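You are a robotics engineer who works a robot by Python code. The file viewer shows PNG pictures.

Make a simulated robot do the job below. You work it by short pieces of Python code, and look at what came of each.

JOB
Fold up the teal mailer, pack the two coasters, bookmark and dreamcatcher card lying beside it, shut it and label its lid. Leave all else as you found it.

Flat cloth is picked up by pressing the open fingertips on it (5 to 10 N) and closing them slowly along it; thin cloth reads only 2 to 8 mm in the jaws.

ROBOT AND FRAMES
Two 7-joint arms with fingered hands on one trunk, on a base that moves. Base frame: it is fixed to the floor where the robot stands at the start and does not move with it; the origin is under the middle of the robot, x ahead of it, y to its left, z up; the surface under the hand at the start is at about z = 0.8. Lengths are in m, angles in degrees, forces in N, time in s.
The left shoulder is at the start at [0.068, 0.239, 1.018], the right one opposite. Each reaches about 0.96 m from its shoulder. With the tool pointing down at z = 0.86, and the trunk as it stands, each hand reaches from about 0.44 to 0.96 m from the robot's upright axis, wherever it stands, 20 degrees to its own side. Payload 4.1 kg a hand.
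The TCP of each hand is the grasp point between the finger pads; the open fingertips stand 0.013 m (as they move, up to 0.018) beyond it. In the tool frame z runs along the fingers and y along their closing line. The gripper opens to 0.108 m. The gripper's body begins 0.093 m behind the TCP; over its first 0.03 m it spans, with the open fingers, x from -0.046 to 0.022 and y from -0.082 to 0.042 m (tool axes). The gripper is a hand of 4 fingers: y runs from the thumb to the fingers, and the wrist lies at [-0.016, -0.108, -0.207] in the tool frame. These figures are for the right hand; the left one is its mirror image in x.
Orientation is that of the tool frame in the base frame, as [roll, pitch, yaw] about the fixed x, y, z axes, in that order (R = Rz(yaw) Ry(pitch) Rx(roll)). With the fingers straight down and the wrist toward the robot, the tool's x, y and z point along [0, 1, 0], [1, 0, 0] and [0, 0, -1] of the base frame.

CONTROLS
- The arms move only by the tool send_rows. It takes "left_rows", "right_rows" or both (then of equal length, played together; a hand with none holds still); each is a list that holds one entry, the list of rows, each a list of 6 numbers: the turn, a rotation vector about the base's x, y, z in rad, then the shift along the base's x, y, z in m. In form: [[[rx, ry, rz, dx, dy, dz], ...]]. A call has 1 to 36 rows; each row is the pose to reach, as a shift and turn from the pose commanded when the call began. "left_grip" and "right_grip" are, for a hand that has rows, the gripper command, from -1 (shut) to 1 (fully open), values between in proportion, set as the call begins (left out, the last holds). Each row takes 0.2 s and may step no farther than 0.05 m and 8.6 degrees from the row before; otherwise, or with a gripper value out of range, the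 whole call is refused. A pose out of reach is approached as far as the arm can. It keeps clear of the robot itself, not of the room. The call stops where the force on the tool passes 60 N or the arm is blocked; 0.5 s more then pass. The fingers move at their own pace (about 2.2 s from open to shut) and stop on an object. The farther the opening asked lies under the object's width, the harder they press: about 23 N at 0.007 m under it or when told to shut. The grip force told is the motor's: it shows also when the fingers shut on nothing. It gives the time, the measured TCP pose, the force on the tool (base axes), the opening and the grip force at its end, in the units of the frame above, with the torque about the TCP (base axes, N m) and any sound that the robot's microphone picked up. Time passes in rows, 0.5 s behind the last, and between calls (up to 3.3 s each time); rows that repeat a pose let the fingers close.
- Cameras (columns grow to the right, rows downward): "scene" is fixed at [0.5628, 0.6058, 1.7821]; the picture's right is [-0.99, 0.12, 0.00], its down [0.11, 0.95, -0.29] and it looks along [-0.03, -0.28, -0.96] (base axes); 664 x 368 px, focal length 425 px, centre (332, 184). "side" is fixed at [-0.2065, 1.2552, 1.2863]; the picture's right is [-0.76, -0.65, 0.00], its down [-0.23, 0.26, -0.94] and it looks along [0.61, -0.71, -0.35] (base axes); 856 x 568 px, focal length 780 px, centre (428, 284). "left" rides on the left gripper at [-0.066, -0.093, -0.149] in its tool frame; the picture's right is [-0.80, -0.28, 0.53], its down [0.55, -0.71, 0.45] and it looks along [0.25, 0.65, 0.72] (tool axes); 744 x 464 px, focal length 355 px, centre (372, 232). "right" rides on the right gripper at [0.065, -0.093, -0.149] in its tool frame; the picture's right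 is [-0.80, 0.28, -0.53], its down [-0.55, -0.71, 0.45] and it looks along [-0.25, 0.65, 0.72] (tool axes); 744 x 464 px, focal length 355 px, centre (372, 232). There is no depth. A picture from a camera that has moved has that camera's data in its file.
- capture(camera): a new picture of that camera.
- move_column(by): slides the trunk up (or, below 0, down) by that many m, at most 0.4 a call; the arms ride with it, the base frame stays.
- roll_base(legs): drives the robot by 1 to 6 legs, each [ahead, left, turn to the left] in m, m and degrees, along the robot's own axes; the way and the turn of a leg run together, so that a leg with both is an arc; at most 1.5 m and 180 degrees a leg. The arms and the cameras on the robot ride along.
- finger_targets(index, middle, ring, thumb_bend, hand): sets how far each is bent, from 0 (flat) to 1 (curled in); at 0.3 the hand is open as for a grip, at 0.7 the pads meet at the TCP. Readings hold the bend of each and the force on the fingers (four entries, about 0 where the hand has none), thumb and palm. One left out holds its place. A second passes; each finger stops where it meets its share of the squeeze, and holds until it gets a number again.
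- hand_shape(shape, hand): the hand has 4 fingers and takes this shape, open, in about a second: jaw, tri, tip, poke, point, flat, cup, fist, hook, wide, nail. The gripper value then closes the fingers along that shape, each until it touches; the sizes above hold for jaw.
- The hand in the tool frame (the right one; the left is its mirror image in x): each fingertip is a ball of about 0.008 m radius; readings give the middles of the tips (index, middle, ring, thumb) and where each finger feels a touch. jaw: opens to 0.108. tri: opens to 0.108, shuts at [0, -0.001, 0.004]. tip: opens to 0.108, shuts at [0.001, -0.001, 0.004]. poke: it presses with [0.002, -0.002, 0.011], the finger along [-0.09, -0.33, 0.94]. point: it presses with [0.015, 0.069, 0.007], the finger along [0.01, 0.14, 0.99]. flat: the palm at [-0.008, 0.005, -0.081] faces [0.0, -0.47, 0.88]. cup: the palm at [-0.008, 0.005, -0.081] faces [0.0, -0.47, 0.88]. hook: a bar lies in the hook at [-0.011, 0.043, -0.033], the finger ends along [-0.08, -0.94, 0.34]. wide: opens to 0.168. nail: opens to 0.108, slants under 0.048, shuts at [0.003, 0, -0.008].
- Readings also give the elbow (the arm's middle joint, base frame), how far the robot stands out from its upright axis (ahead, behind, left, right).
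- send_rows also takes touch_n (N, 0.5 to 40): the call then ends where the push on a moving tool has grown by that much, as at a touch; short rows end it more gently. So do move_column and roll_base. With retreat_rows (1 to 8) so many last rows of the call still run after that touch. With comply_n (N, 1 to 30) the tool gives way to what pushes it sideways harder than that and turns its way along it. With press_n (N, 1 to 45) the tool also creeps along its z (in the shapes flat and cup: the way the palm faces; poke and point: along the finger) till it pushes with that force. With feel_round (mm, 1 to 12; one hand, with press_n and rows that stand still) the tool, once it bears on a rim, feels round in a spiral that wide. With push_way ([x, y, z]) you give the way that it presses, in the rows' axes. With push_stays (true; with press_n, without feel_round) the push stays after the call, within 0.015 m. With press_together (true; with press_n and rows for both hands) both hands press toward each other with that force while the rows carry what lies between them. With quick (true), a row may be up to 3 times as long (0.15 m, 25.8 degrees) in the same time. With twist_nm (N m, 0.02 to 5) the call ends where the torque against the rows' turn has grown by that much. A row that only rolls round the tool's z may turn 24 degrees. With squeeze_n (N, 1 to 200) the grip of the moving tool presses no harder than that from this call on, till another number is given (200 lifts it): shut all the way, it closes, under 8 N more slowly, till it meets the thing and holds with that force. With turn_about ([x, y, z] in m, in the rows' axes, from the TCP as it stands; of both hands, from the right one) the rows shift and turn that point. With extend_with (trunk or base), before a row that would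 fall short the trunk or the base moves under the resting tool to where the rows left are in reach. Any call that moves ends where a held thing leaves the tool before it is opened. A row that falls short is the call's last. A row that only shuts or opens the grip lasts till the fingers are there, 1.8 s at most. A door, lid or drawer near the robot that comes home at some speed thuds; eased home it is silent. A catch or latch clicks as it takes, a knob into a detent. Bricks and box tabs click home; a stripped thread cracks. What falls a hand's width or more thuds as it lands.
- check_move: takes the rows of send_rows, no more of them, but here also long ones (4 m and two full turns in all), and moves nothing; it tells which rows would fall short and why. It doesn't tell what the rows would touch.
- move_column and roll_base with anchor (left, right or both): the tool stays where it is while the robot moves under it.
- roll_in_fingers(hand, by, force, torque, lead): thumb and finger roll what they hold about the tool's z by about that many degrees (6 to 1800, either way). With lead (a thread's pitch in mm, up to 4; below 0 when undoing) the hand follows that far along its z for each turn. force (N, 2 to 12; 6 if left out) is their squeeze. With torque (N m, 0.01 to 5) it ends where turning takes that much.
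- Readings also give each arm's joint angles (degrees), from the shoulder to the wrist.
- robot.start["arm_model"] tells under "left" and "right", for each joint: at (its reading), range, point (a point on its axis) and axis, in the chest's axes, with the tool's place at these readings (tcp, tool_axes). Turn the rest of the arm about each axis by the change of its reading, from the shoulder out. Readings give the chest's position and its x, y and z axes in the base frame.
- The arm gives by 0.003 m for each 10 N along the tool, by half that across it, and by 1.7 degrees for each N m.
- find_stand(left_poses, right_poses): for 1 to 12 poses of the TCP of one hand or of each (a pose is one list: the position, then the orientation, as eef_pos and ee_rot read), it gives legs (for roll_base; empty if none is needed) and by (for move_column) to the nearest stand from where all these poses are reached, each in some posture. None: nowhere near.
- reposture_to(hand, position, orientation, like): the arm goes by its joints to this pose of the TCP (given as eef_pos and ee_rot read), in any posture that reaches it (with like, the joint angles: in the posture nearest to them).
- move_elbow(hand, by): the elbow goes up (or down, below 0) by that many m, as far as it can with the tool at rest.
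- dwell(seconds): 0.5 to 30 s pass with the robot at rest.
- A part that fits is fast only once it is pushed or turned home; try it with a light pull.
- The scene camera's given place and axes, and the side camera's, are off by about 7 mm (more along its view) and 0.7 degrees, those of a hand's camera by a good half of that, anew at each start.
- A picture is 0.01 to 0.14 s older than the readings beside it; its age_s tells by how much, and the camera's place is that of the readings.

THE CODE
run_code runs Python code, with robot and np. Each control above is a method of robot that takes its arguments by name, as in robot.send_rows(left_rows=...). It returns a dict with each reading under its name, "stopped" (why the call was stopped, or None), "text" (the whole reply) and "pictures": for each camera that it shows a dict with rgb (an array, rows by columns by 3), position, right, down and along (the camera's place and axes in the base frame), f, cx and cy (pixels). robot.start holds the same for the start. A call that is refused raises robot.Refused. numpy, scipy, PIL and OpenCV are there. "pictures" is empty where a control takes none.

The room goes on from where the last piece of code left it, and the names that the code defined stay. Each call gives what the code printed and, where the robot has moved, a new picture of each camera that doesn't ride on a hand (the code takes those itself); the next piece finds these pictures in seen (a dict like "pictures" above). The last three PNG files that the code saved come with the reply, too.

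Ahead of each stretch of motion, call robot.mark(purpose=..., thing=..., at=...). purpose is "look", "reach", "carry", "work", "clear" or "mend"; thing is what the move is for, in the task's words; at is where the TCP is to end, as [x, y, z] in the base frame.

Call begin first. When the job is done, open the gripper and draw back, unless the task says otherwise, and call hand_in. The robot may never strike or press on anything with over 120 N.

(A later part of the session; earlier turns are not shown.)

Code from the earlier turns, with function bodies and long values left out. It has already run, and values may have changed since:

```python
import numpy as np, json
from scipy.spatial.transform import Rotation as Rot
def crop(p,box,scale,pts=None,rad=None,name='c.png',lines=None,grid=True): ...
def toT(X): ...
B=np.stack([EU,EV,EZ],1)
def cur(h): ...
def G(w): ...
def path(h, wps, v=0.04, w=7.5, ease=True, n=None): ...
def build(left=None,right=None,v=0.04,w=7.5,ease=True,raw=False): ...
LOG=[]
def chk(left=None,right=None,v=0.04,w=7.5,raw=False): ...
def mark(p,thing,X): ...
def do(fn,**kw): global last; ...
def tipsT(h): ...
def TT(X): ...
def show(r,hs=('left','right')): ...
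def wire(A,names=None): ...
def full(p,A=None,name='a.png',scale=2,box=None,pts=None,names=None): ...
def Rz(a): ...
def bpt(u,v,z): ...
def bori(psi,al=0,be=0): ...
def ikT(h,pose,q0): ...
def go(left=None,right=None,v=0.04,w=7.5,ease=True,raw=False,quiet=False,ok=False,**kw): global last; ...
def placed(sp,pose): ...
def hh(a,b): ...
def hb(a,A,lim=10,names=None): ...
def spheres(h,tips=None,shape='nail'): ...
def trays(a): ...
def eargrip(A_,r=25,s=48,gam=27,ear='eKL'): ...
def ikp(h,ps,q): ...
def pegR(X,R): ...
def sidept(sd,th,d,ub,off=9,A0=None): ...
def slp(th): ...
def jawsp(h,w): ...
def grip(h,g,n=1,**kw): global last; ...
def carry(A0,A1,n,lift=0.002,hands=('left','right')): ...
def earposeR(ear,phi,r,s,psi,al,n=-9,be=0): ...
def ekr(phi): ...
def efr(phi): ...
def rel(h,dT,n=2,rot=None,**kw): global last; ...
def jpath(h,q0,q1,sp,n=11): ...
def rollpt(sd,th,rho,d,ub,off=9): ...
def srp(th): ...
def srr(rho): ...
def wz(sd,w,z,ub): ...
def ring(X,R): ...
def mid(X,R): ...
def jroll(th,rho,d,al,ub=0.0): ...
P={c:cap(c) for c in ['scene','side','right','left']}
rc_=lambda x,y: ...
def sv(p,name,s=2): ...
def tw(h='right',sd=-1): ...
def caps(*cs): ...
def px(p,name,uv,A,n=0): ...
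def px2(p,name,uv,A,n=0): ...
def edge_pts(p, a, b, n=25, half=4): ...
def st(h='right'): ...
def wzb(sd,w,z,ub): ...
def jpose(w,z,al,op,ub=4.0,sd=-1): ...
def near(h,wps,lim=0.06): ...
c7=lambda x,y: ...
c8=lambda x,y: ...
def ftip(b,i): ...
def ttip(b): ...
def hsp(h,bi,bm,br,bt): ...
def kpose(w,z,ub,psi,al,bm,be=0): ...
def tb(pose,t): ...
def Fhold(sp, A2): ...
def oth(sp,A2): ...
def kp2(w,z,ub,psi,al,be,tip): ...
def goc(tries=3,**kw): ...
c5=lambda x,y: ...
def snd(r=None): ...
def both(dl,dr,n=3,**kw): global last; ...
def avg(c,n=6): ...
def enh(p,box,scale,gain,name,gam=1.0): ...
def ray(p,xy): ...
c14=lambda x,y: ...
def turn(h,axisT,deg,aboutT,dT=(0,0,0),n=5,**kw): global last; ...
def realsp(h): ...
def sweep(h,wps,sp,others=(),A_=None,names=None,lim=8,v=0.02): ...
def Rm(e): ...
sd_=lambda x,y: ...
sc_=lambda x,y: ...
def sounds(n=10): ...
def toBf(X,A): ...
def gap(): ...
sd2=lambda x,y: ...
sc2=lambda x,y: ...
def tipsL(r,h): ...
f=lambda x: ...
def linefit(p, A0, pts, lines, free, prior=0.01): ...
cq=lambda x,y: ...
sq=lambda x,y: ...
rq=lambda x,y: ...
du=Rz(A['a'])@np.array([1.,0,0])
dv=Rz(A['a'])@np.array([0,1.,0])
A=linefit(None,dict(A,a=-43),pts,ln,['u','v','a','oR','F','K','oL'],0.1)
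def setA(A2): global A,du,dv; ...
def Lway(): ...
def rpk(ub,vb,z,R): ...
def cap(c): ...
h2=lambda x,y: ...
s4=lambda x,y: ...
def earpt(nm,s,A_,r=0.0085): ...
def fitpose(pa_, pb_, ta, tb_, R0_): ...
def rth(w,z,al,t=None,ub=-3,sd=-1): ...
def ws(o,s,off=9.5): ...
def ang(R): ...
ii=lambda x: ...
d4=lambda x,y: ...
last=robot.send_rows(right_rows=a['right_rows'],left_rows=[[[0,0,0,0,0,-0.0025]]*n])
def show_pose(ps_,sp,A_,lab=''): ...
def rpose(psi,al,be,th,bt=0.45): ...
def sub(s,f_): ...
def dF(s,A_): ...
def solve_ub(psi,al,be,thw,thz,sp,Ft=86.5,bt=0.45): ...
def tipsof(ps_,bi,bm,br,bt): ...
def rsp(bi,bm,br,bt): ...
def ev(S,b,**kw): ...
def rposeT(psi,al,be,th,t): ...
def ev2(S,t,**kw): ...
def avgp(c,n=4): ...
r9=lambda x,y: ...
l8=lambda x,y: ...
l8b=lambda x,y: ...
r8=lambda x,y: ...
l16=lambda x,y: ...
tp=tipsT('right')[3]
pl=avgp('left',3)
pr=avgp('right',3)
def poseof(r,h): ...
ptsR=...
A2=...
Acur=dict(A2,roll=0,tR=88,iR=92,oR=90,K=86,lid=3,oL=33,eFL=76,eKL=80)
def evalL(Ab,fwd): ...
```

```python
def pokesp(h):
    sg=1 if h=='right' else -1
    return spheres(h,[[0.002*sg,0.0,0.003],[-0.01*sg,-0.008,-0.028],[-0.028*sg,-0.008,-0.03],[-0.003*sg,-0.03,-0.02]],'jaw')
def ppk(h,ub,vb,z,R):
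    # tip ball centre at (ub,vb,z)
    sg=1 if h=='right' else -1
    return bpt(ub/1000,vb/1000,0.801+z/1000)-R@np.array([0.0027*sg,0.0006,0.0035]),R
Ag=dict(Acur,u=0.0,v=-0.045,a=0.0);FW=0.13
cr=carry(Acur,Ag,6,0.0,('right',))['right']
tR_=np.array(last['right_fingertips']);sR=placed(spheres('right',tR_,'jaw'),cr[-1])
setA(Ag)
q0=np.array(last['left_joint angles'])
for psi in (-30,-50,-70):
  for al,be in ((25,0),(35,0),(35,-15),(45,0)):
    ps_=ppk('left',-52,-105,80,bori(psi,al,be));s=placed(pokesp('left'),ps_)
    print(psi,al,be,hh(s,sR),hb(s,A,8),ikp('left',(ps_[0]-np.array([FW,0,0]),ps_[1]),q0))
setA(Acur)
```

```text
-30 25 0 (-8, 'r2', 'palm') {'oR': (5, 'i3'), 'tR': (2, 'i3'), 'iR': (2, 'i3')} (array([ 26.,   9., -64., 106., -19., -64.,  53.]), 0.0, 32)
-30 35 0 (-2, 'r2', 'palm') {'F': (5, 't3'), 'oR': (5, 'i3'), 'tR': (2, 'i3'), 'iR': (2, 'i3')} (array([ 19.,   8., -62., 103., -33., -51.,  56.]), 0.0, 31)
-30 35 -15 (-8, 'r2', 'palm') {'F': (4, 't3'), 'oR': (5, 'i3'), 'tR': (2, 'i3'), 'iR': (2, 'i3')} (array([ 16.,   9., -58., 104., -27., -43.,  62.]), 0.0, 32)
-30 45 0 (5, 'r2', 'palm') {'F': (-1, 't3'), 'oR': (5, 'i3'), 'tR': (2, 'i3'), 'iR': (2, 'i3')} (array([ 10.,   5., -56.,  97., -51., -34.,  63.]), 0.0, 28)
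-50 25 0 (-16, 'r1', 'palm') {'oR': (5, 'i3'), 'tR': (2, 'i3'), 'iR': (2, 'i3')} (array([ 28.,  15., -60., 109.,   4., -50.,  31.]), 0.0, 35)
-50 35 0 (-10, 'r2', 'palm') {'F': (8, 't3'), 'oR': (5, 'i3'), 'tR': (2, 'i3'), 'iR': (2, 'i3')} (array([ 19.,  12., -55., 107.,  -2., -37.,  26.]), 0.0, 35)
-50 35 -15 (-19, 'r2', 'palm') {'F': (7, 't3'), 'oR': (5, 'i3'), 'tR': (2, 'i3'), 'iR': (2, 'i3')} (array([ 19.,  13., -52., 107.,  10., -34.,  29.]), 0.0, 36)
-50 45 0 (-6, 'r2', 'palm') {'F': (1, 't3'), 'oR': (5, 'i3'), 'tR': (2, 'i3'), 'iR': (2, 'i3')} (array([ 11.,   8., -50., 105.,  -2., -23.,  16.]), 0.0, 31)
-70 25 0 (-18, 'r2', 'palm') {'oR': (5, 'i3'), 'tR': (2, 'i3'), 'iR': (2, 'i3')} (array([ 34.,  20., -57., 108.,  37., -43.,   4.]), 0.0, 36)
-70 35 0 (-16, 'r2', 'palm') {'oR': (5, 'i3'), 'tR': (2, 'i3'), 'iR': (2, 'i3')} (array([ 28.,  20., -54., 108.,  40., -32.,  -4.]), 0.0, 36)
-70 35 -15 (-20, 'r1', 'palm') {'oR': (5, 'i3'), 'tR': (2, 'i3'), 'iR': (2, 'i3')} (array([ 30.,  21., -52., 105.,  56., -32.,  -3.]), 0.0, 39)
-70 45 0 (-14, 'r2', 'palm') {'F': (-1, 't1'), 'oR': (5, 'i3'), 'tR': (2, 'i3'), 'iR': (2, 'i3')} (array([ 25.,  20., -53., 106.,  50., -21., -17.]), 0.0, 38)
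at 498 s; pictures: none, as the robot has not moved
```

```python
print([(i,h,r[h+'_fingertips']) for i,r in enumerate(LOG) for h in ('left','right') if r.get(h+'_shape') in ('poke','point','fist')][:3])
def pointsp(h):
    sg=1 if h=='right' else -1
    return spheres(h,[[0.015*sg,0.068,-0.001],[-0.01*sg,-0.008,-0.028],[-0.028*sg,-0.008,-0.03],[-0.003*sg,-0.03,-0.02]],'jaw')
def ppn(h,ub,vb,z,R,t=None):
    sg=1 if h=='right' else -1
    t=np.array([0.015*sg,0.068,-0.001]) if t is None else t
    return bpt(ub/1000,vb/1000,0.801+z/1000)-R@t,R
setA(Ag)
for psi in (0,-20,-40):
  for al,be in ((0,0),(10,0),(10,10)):
    ps_=ppn('left',-50,-105,80,bori(psi,al,be));s=placed(pointsp('left'),ps_)
    print(psi,al,be,hh(s,sR),hb(s,A,8),ikp('left',(ps_[0]-np.array([FW,0,0]),ps_[1]),q0),ikp('left',ps_,q0)[0])
setA(Acur)
```

```text
[(174, 'right', [[0.0023, 0.0054, 0.0045], [-0.0086, -0.0048, -0.046], [-0.0271, -0.0086, -0.0532], [0.0073, 0.0006, -0.0425]]), (175, 'right', [[0.0035, -0.0008, 0.0025], [-0.0086, -0.0034, -0.0515], [-0.0269, -0.0085, -0.0591], [0.0055, -0.0038, -0.0442]])]
0 0 0 (18, 'i2', 'palm') {'oR': (5, 'i3'), 'tR': (2, 'i3'), 'iR': (2, 'i3')} (array([  24.,   -9.,  -59.,  103.,  -19., -105.,   60.]), 0.0, 10) [ 53.   7. -69.  91.  15. -93.  83.]
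0 10 0 (23, 'i2', 'palm') {'oR': (5, 'i3'), 'tR': (2, 'i3'), 'iR': (2, 'i3')} (array([ 17.,  -9., -62., 101., -33., -95.,  60.]), 0.0, 14) [ 41.   1. -63.  88.  -9. -89.  74.]
0 10 10 (24, 'i2', 'palm') {'oR': (5, 'i3'), 'tR': (2, 'i3'), 'iR': (2, 'i3')} (array([ 17., -14., -61.,  95., -39., -98.,  52.]), 0.0, 9) [ 43.  -3. -63.  83. -11. -95.  67.]
-20 0 0 (17, 'i2', 'palm') {'oR': (5, 'i3'), 'tR': (2, 'i3'), 'iR': (2, 'i3')} (array([ 40.,  12., -70., 115.,   8., -96.,  68.]), 0.0, 19) [ 53.  15. -69.  97.  21. -79.  66.]
-20 10 0 (22, 'i2', 'palm') {'oR': (5, 'i3'), 'tR': (2, 'i3'), 'iR': (2, 'i3')} (array([ 22.,   5., -63., 112., -15., -87.,  51.]), 0.0, 28) [ 41.  11. -63.  97.   2. -75.  60.]
-20 10 10 (24, 'i2', 'palm') {'oR': (5, 'i3'), 'tR': (2, 'i3'), 'iR': (2, 'i3')} (array([ 20.,  -1., -63., 108., -24., -91.,  41.]), 0.0, 22) [ 42.   8. -64.  94.  -3. -82.  55.]
-40 0 0 (12, 'r1', 'palm') {'oR': (5, 'i3'), 'tR': (2, 'i3'), 'iR': (2, 'i3')} (array([ 47.,  23., -73., 118.,  21., -78.,  56.]), 0.0, 26) [ 53.  20. -65.  97.  32. -66.  43.]
-40 10 0 (17, 'r1', 'palm') {'oR': (5, 'i3'), 'tR': (2, 'i3'), 'iR': (2, 'i3')} (array([ 30.,  18., -64., 117.,   5., -73.,  43.]), 0.0, 27) [ 42.  18. -59.  98.  18. -60.  38.]
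-40 10 10 (19, 'r1', 'palm') {'oR': (5, 'i3'), 'tR': (2, 'i3'), 'iR': (2, 'i3')} (array([ 29.,  14., -65., 116.,  -3., -79.,  37.]), 0.0, 28) [ 43.  16. -62.  98.  10. -66.  37.]
at 498 s; pictures: none, as the robot has not moved
```

```python
X,R=cur('left')
up=-R[:,2]*0.085+np.array([0,-0.004,0.01])
mark('clear','teal mailer: back left ear',X+up)
rel('right',(0,0,-0.002),n=1)
rows=[[0,0,0]+[float(x) for x in B@(up*s)] for s in (0,0,0.05,0.25,0.55,0.85,1.0)]
last=robot.send_rows(left_rows=[rows],left_grip=G(0.018));LOG.append(last);show(last)
if last['stopped']:
    X2,_=cur('left');goc(left=[(X+up,R)],v=0.025)
st('right')
caps('scene','side','left','right')
full(P['left'],Acur,'c.png',2,names=['base','F','oR','K','eFL','eKL','oL','iL'])
full(P['right'],Acur,'b.png',2,names=['base','F','oR','K','eFL','eKL','oL','iL'])
```

```text
t 498.4 stopped: None
  left T [ 10.1 128.4 835.2] rot [-179.8, -24.9, 24.5] F [-1.2 -1.7  2.4] w 0.0 ff [12.7, 5.3, 4.8, 0.0, 20.3, 0.1] q [44.9, 38.8, -53.3, 89.5, 61.0, -45.2, -41.4]
     touch T [[5.1, 132.2, 828.0], [20.0, 131.6, 834.1], [34.0, 131.9, 846.4], [9.9, 134.0, 832.0]]
  right T [-47.8 -66.8 821. ] rot [-175.9, -0.4, -164.4] F [1.1 3.2 5.1] w 0.0031 ff [14.7, 2.7, 2.8, 0.1, 18.5, 0.0] q [57.1, 32.7, -62.1, 78.8, 87.2, -59.6, -42.4]
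     touch T [[-55.8, -72.7, 818.4], [-39.0, -74.2, 816.5], [-20.3, -74.6, 822.1], [-46.9, -83.9, 821.7]]
t 501.4 stopped: None
  left T [-25.8 118.9 923.1] rot [180.0, -24.9, 24.6] F [-0.7 -0.4  0.2] w 0.0194 ff [0.0, 0.0, 0.0, 0.0, 0.0, 0.0] q [46.0, 44.6, -50.2, 105.4, 58.2, -53.8, -29.7]
  right T [-47.8 -66.9 821.1] rot [-175.8, -0.4, -164.6] F [0.7 0.3 6. ] w 0.0029 ff [14.9, 2.3, 2.1, 0.0, 18.8, 0.0] q [57.1, 32.7, -62.1, 78.9, 87.1, -59.6, -42.3]
     touch T [[-56.2, -73.2, 818.4], [-39.4, -74.1, 816.7], [-20.4, -75.5, 822.8], [-47.4, -82.7, 820.7]]
ff [14.9, 2.3, 2.1, 0.0, 18.8, 0.0] F [0.6, 0.5, 6.0] w 0.0029 [[np.float64(-16.7), np.float64(-101.3), np.float64(17.3)], [np.float64(0.2), np.float64(-99.2), np.float64(14.9)], [np.float64(18.8), np.float64(-99.0), np.float64(22.3)], [np.float64(-7.3), np.float64(-120.7), np.float64(19.1)]]
at 501 s; pictures: scene, side, c.png, b.png
```

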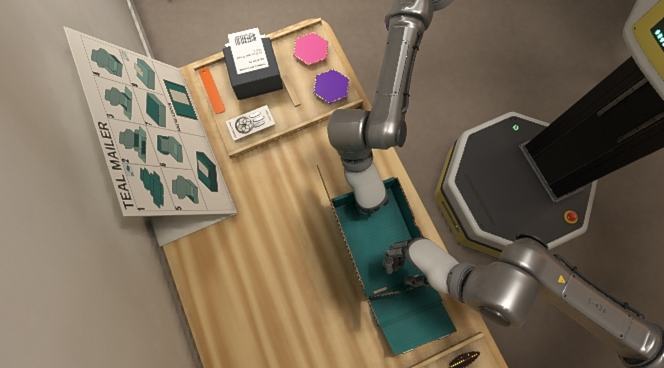

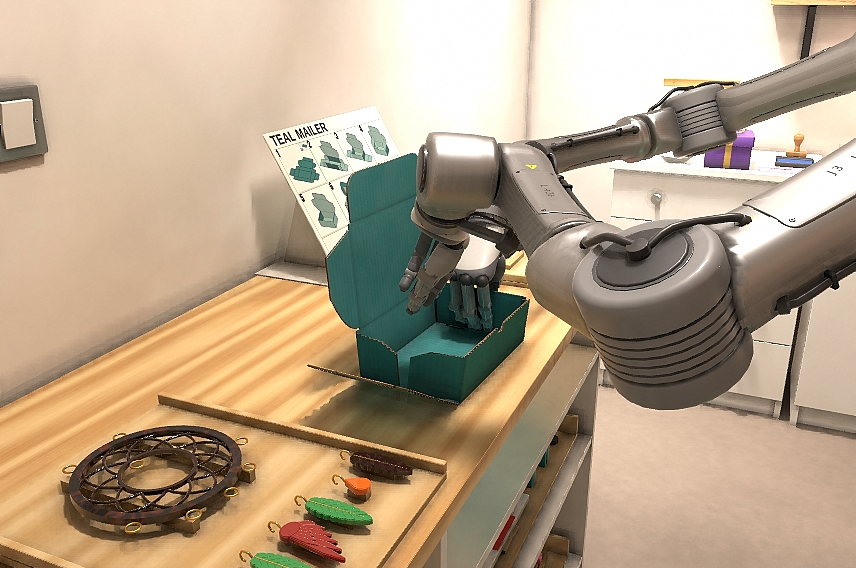

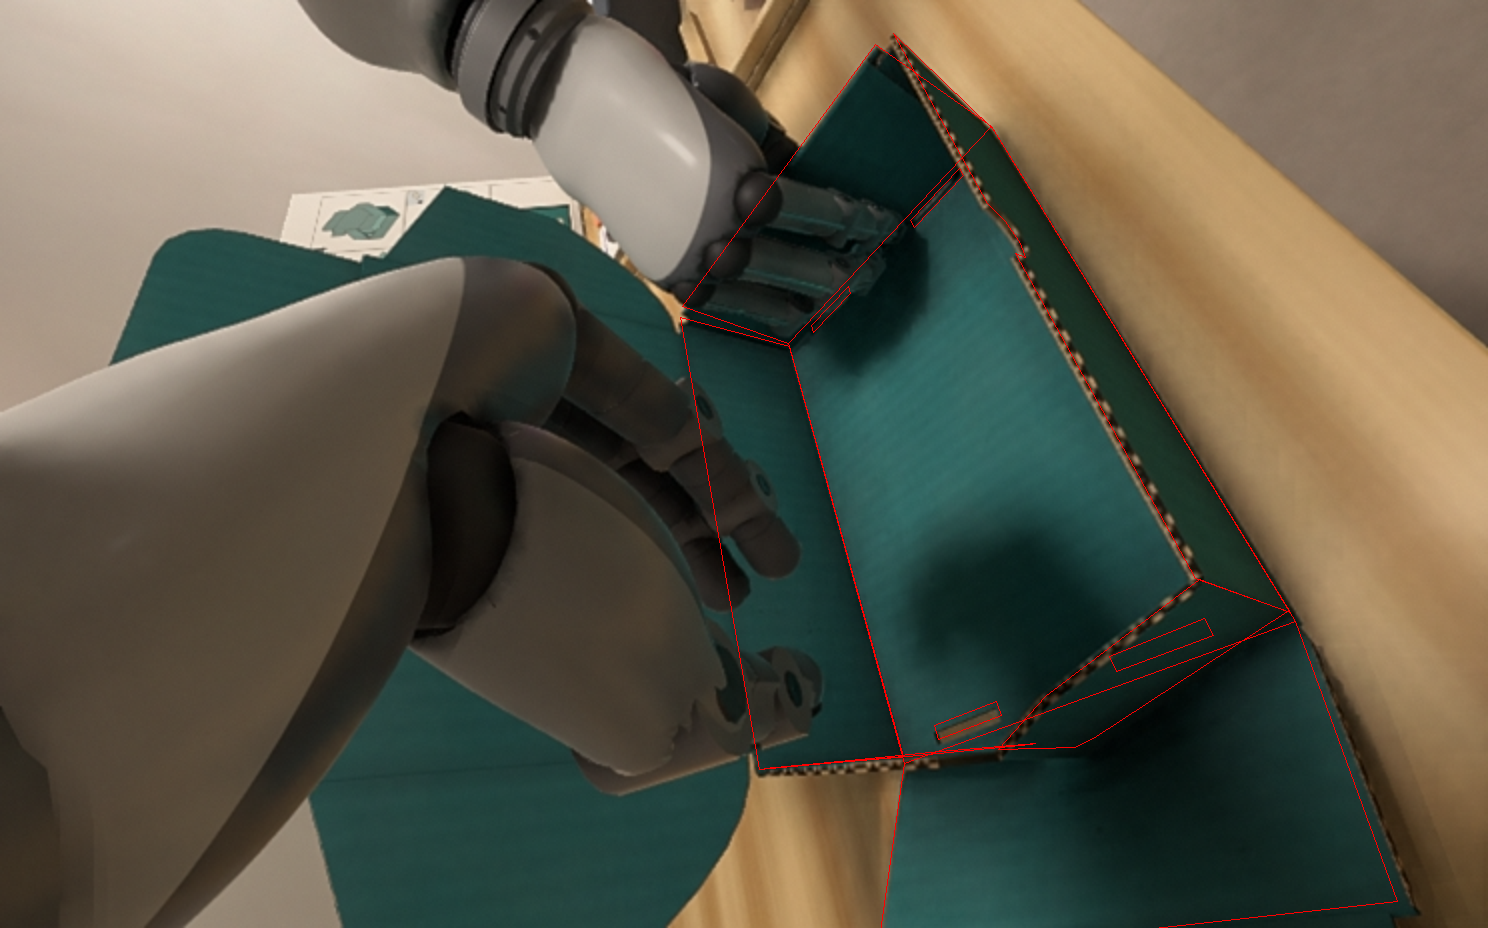

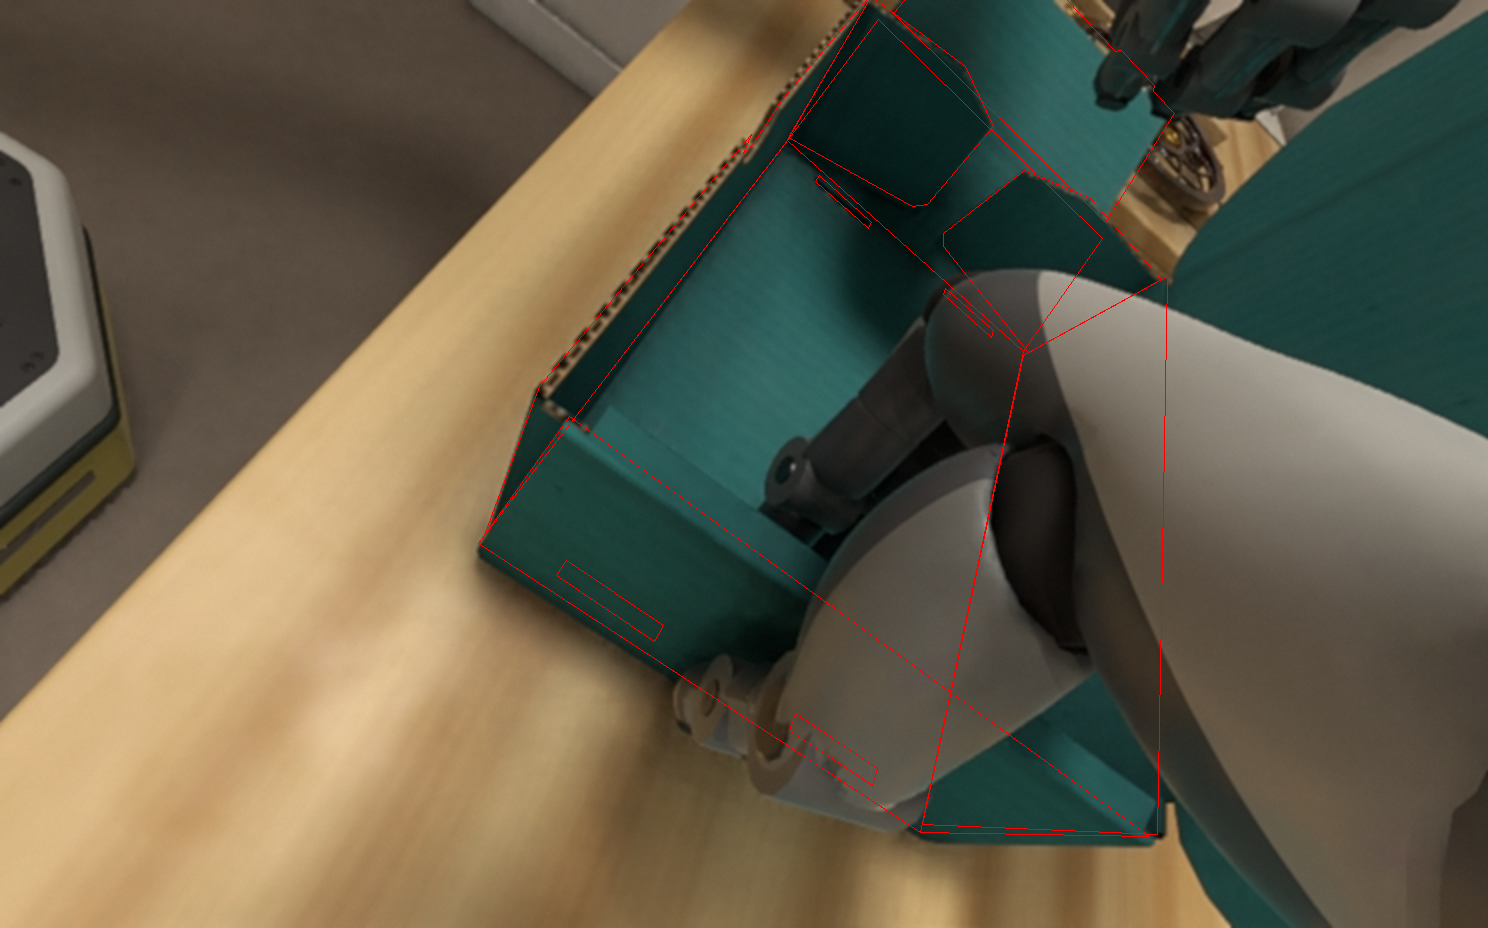

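```python
do('hand_shape',shape='point',hand='left')
tL=np.array(last['left_fingertips']);print(tL)
n=10
cr=carry(Acur,Ag,n,0.0,('right',))['right']
cr=[(p+np.array([0,0,0.002]),R) for p,R in cr]
setA(Ag)
hv=ppn('left',-52,-98,104,bori(-25,10,0),tL[0])
mid=(np.array([-0.105,0.03,0.925]),bori(-10,10,10))
pL=path('left',[mid,hv],n=n)
spL=spheres('left',tL,'jaw');spR=spheres('right',np.array(last['right_fingertips']),'jaw')
for k in range(n):
    s=(k+1)/n;e=s*s*(3-2*s);Ak=dict(Ag,**{x:Acur[x]+e*(Ag[x]-Acur[x]) for x in 'uva'})
    sl=placed(spL,pL[k]);print(k,hh(sl,placed(spR,cr[k])),hb(sl,Ak,12))
chk(left=pL,right=cr,raw=True)
```

```text
t 502.9 stopped: None
  left T [-25.6 118.8 923. ] rot [180.0, -24.9, 24.6] F [ 0.3 -0.4 -0.7] w 0.0002 ff [0.0, 0.0, 0.0, 0.0, 0.0, 0.0] q [46.0, 44.6, -50.2, 105.3, 58.3, -53.7, -29.8]
  right T [-49.5 -67.6 821.6] rot [-175.7, -0.4, -164.6] F [ 0.4 -0.4  5.5] w 0.0024 ff [15.0, 2.5, 1.9, 0.0, 19.1, 0.0] q [57.1, 32.8, -62.1, 78.9, 87.1, -59.6, -42.3]
     touch T [[-57.6, -73.4, 819.2], [-40.2, -75.5, 817.2], [-22.7, -76.3, 822.4], [-49.6, -84.0, 821.9]]
[[-0.0148  0.0708 -0.0023]
 [ 0.011  -0.0074 -0.0587]
 [ 0.0268 -0.0109 -0.0647]
 [-0.0113  0.036  -0.0289]]
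0 (59, 'i3', 'm1') {}
1 (63, 'i3', 'm1') {}
2 (69, 'i3', 'm1') {}
3 (76, 'i3', 'm1') {}
4 (83, 'i3', 'palm') {}
5 (89, 'i3', 'palm') {}
6 (93, 'i3', 'palm') {}
7 (95, 'i3', 'palm') {}
8 (93, 'i3', 'palm') {}
9 (63, 'i3', 'palm') {}
rows [13, 10]
Traceback (most recent call last):
  File "code286", line 14, in <module>
    chk(left=pL,right=cr,raw=True)
    ~~~^^^^^^^^^^^^^^^^^^^^^^^^^^^
  File "code9", line 48, in chk
    a=build(left,right,v,w,True,raw);print('rows',[len(x[0]) for x in a.values()]);print(robot.check_move(**a)['text'])
                                                                                         ~~~~~~~~~~~~~~~~^^^^^
Refused: give rows for one hand, or as many for the one as for the other
at 503 s; pictures: scene, side
```

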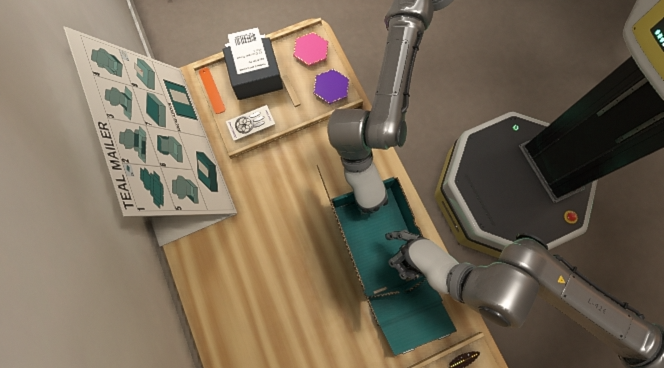

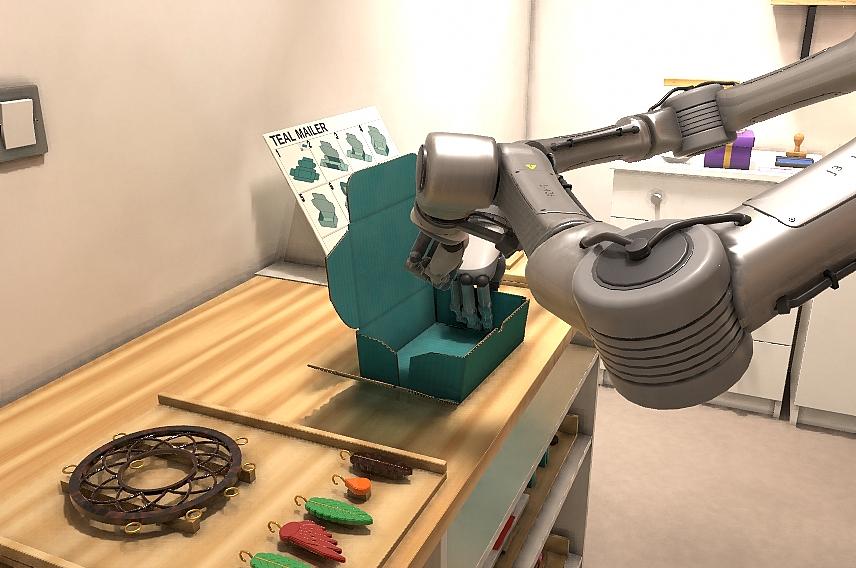

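```python
n=13
setA(Acur)
cr=carry(Acur,Ag,n,0.0,('right',))['right']
cr=[(p+np.array([0,0,0.0025]),R) for p,R in cr]
setA(Ag)
pL=path('left',[mid,hv],n=n)
for k in range(n):
    s=(k+1)/n;e=s*s*(3-2*s);Ak=dict(Ag,**{x:Acur[x]+e*(Ag[x]-Acur[x]) for x in 'uva'})
    sl=placed(spL,pL[k]);print(k,hh(sl,placed(spR,cr[k])),hb(sl,Ak,12),end='; ')
r=robot.check_move(**build(pL,cr,raw=True));print(r['text'][:200])
if 'every row' in r['text']:
    mark('carry','teal mailer',cr[-1][0])
    go(left=pL,right=cr,raw=True,ok=True)
    st('right')
```

```text
0 (58, 'i3', 'm1') {}; 1 (60, 'i3', 'm1') {}; 2 (63, 'i3', 'm1') {}; 3 (67, 'i3', 'm1') {}; 4 (70, 'i3', 'palm') {}; 5 (73, 'i3', 'palm') {}; 6 (76, 'i3', 'palm') {}; 7 (77, 'i3', 'palm') {}; 8 (77, 'i3', 'palm') {}; 9 (52, 'i3', 'palm') {}; 10 (14, 'i3', 'palm') {}; 11 (11, 'i3', 'palm') {}; 12 (16, 'i2', 'palm') {}; every row is in reach
left fingertips at the last pose, as now bent (base frame): [[0.457, 0.3, 0.904], [0.374, 0.338, 0.947], [0.373, 0.355, 0.952], [0.419, 0.31, 0.925]]
right fingertips at the last
t 506.8 stopped: None
  left T [-106.1  -99.3  889.3] rot [169.9, -0.2, 82.0] F [ 0.1  0.3 -0.7] w 0.1037 ff [0.0, 0.0, 0.1, 0.1, 0.0, 0.0] q [39.5, 12.2, -57.9, 101.4, 5.0, -75.5, 50.7]
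  right T [ -12.2 -143.8  822.8] rot [-175.9, -0.4, -160.2] F [0.  0.1 1. ] w 0.001 ff [14.6, 3.0, 2.4, 0.0, 20.7, 0.1] q [58.8, 33.8, -58.5, 65.5, 96.4, -66.4, -61.8]
     touch T [[-20.8, -149.7, 820.5], [-4.0, -150.2, 816.8], [15.3, -148.4, 822.3], [-10.5, -158.7, 823.3]]
ff [14.6, 3.0, 2.4, 0.0, 20.7, 0.1] F [0.0, 0.1, 1.0] w 0.001 [[np.float64(-21.0), np.float64(-101.1), np.float64(18.8)], [np.float64(-3.5), np.float64(-98.9), np.float64(16.7)], [np.float64(14.9), np.float64(-97.3), np.float64(22.6)], [np.float64(-10.6), np.float64(-119.9), np.float64(20.5)]]
at 507 s; pictures: scene, side
```

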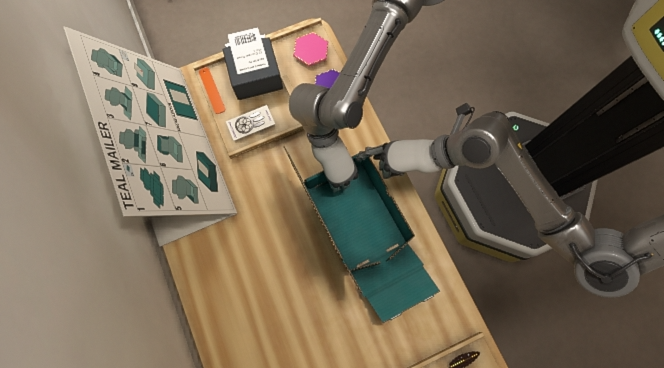

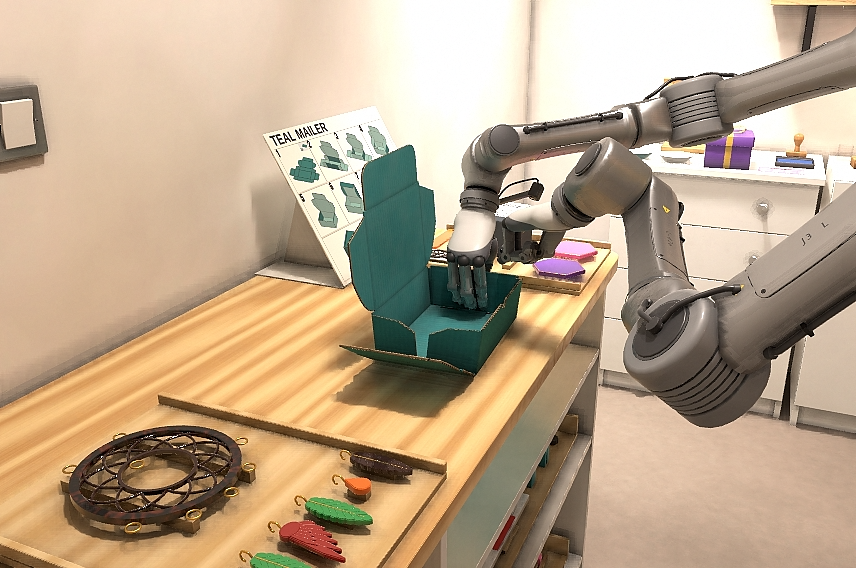

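```python
mark('reach','teal mailer: left side wall',cur('left')[0])
do('roll_base',legs=[[0.12,0,0]],anchor='both')
print(last['robot x, y, heading'],toT(np.r_[last['robot x, y, heading'][:2],0]),toT(np.array(last['chest position'])))
st('right')
pl=avgp('left',3);pr=avgp('right',3);ps=avgp('scene',2)
full(pl,A,'c.png',2,names=['base','F','oR','tR','K'])
full(pr,A,'b.png',2,names=['base','F','oR','K','eFL','eKL','oL','iL','tR'])
crop(ps,(270,130,470,340),4,None,0.008,'a.png',wire(A))
```

```text
t 510.5 stopped: None
  left T [-106.4  -99.1  891.1] rot [169.9, -0.2, 82.1] F [-0.2  0.2  0. ] w 0.1037 ff [0.1, 0.0, 0.0, 0.0, 0.0, 0.0] q [30.7, 12.1, -66.1, 117.5, -5.5, -87.5, 55.2]
  right T [ -12.5 -142.6  822.8] rot [-176.0, -0.4, -160.1] F [-0.6  0.4  0.6] w 0.0014 ff [13.1, 2.7, 2.7, 0.0, 18.5, 0.0] q [49.1, 47.5, -61.7, 99.6, 87.2, -58.7, -42.1]
     touch T [[-19.9, -148.9, 819.5], [-3.0, -148.8, 817.4], [15.2, -147.4, 822.6], [-10.9, -157.7, 822.8]]
[-0.1064, 0.279, 16.9] [-5.96130133e-01  2.45069776e-04  0.00000000e+00] [-0.5935721  -0.00303768  1.2535    ]
ff [13.1, 2.7, 2.7, 0.0, 18.5, 0.0] F [-0.7, 0.2, 0.6] w 0.0014 [[np.float64(-20.5), np.float64(-99.5), np.float64(18.8)], [np.float64(-3.8), np.float64(-97.7), np.float64(16.7)], [np.float64(14.7), np.float64(-96.5), np.float64(21.7)], [np.float64(-10.9), np.float64(-118.7), np.float64(20.5)]]
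at 510 s; pictures: scene, side, c.png, b.png, a.png
```

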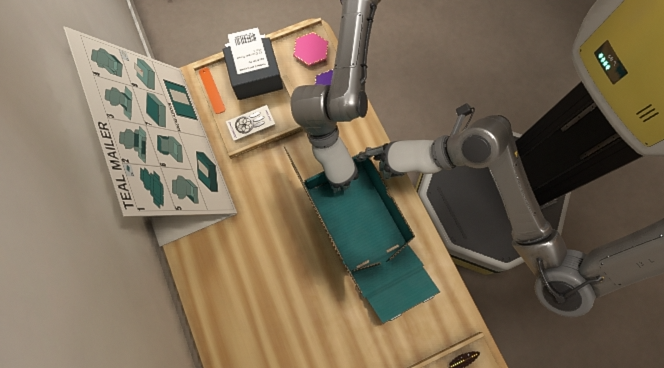

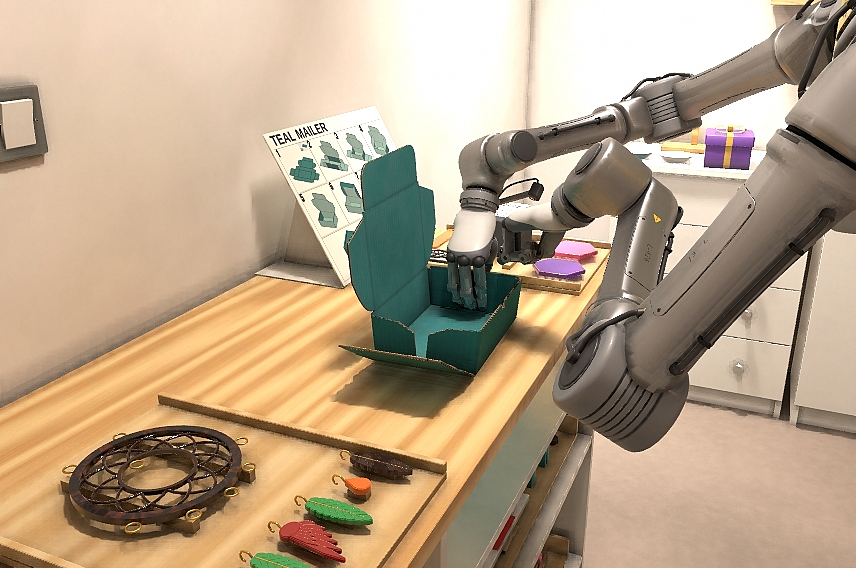

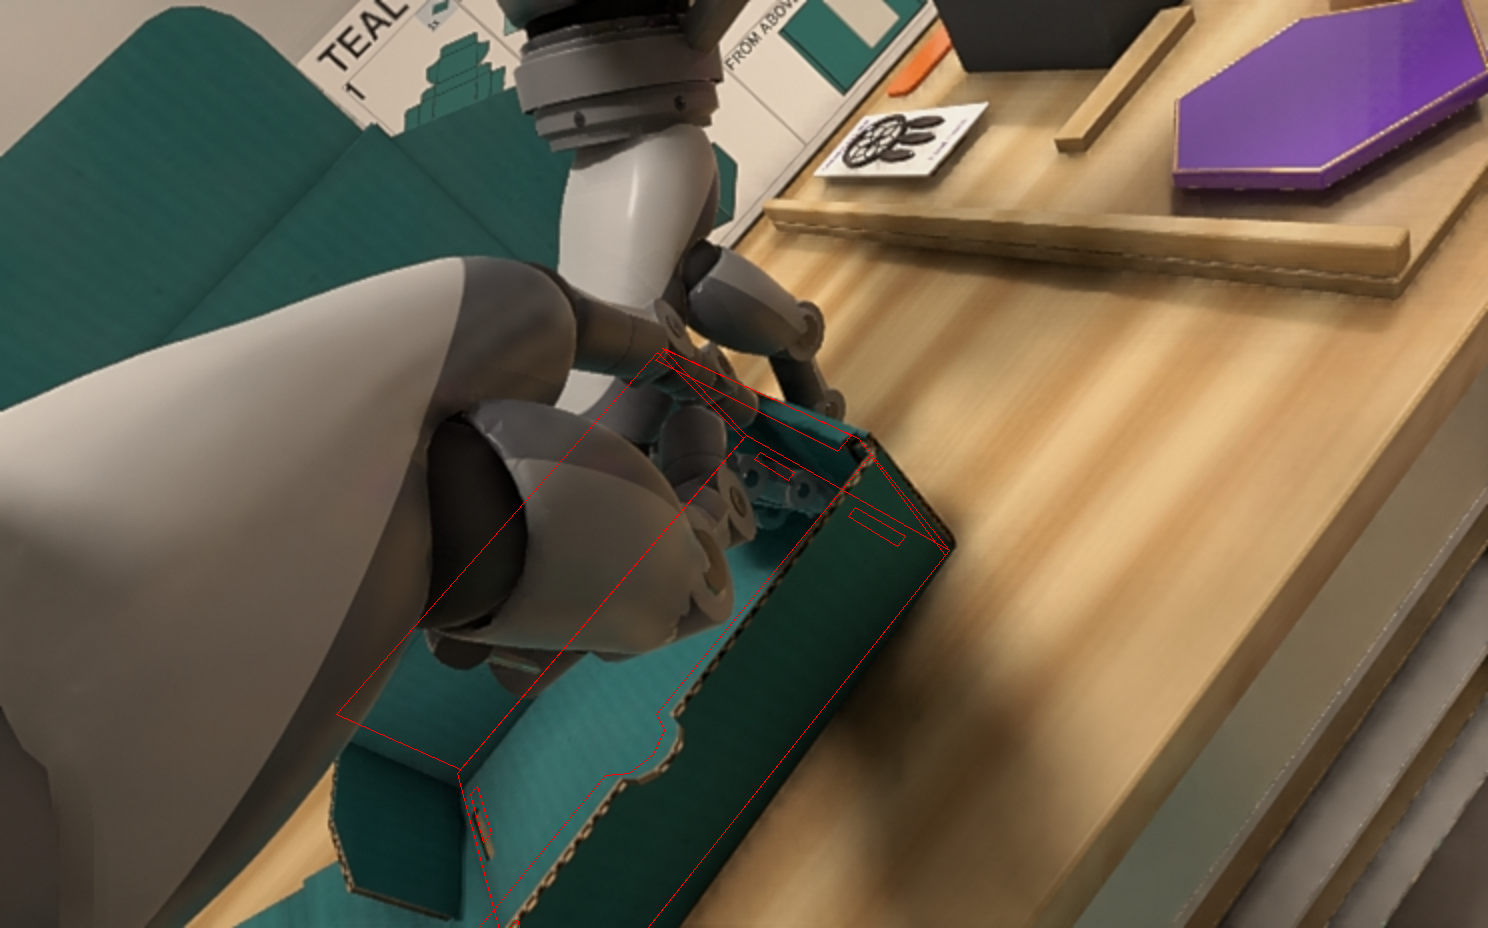

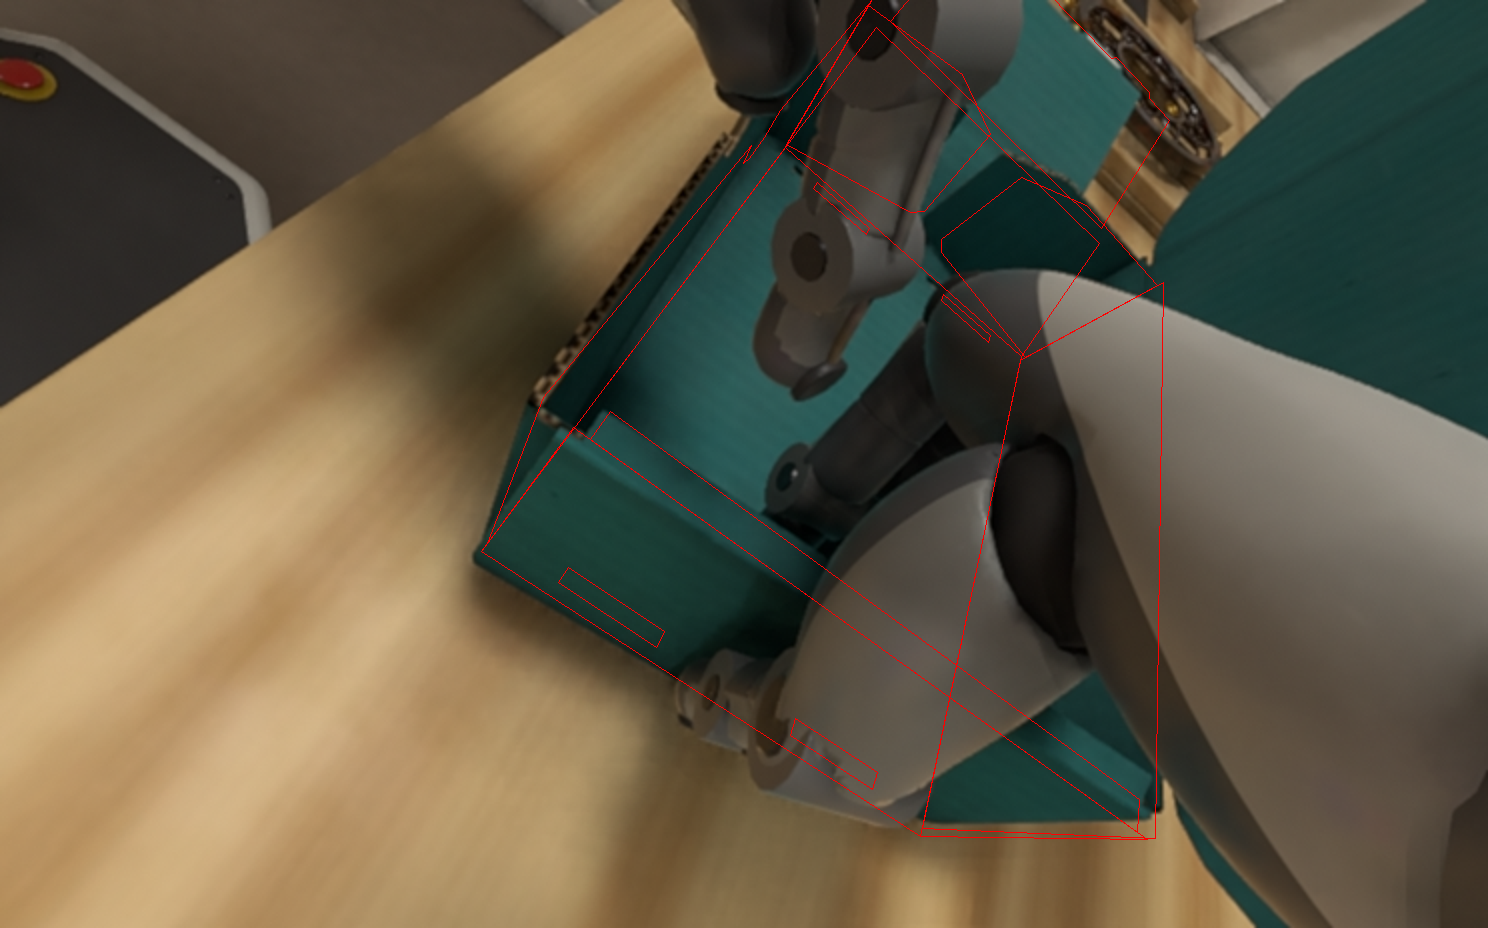

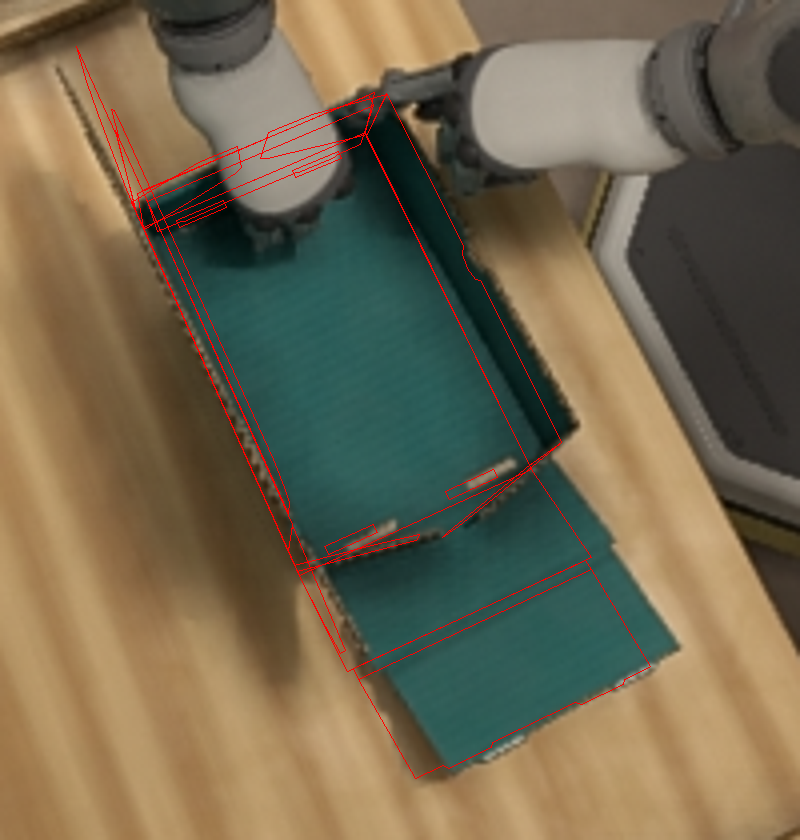

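```python
sB=lambda x,y:np.array([270+x/4,130+y/4])
pts=[('base',(-74,-113),-1,h2(477,555),pr),('oR',(-74,-183),-1,h2(562,432),pr),('F',(-142.5,-110.5),0,h2(533,400),pr),('oR',(74,-183),-1,h2(1148,819),pr),('tR',(-70.5,-190),-1,h2(606,413),pr),('eKL',(124,180),0,h2(1005,155),pr),
('base',(-74,-113),-1,h2(955,546),pl),('F',(-142.5,-11),0,h2(678,714),pl),('F',(-142.5,11),0,h2(626,783),pl),('eKL',(124,180),0,h2(350,888),pl),('eKL',(81,180),0,h2(447,917),pl),
('iL',(-67.5,256.5),0,sB(681,647),ps),('iL',(67.5,256.5),0,sB(447,777),ps),('F',(-142.5,110.5),0,sB(578,427),ps),('dR',(259,-162),0,sB(57,68),ps)]
A2=linefit(None,A,pts=pts,lines=[],free=['u','v','a','F','K','tR','eKL','oL','lid'],prior=0.1)
setA(A2);print([toBf(x,A2) for x in tipsT('right')],toBf(tipsT('left')[0],A2))
```

```text
{'u': np.float64(-5.9), 'v': np.float64(-43.5), 'a': np.float64(2.7), 'F': np.float64(83.8), 'K': np.float64(85.0), 'tR': np.float64(85.6), 'eKL': np.float64(80.0), 'oL': np.float64(32.9), 'lid': np.float64(-1.0)} res [-1.1  1.1  0.6  2.8 -0.5  1.6 -0.6 -0.1 -0.5 -0.1  0.4  0.4 -0.2  1.2
 -4.1  3.2 -3.   1.1  0.2 -0.1  0.2  0.6 -0.8  0.6  0.8 -0.9  0.2  0.7
 -0.1 -0.3]
[array([-19.4,  12.8,  18.8]), array([-2.6, 13.7, 16.7]), array([15.9, 14.1, 21.7]), array([-10.7,  -6.9,  20.5])] [-52.   17.9 102.2]
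at 510 s; pictures: none, as the robot has not moved
```

```python
tL=np.array(last['left_fingertips'])
ps_=ppn('left',-51,-105,85,bori(-25,10,0),tL[0])
mark('work','teal mailer: right wall tabs',ps_[0])
go(left=[ps_],v=0.012)
print(toBf(tipsT('left')[0],A))
pr=avgp('right',3);pl=avgp('left',3)
crop(pr,(240,150,440,300),6,[TT(tipsT('left')[0])],0.008,'b.png',wire(A,['tR','oR']))
crop(pl,(330,150,480,270),8,[TT(tipsT('left')[0])],0.008,'c.png',wire(A,['tR','oR']))
```

```text
t 511.8 stopped: None
  left T [-106.8 -109.7  872.6] rot [170.3, -0.2, 84.4] F [ 0.4 -0.1  0.2] w 0.1037 ff [0.0, 0.0, 0.0, 0.0, 0.0, 0.0] q [29.8, 9.8, -67.3, 113.5, -8.2, -86.9, 57.2]
  right T [ -12.5 -142.5  822.8] rot [-176.0, -0.4, -160.0] F [-0.9 -0.1  0.4] w 0.0014 ff [13.0, 2.6, 3.8, 0.0, 19.2, 0.1] q [49.1, 47.5, -61.7, 99.6, 87.2, -58.7, -42.1]
     touch T [[-20.9, -149.3, 821.0], [-3.8, -148.4, 817.1], [16.4, -147.0, 824.1], [-10.6, -156.8, 822.1]]
[-51.1   9.4  83.2]
at 512 s; pictures: scene, side, b.png, c.png
```

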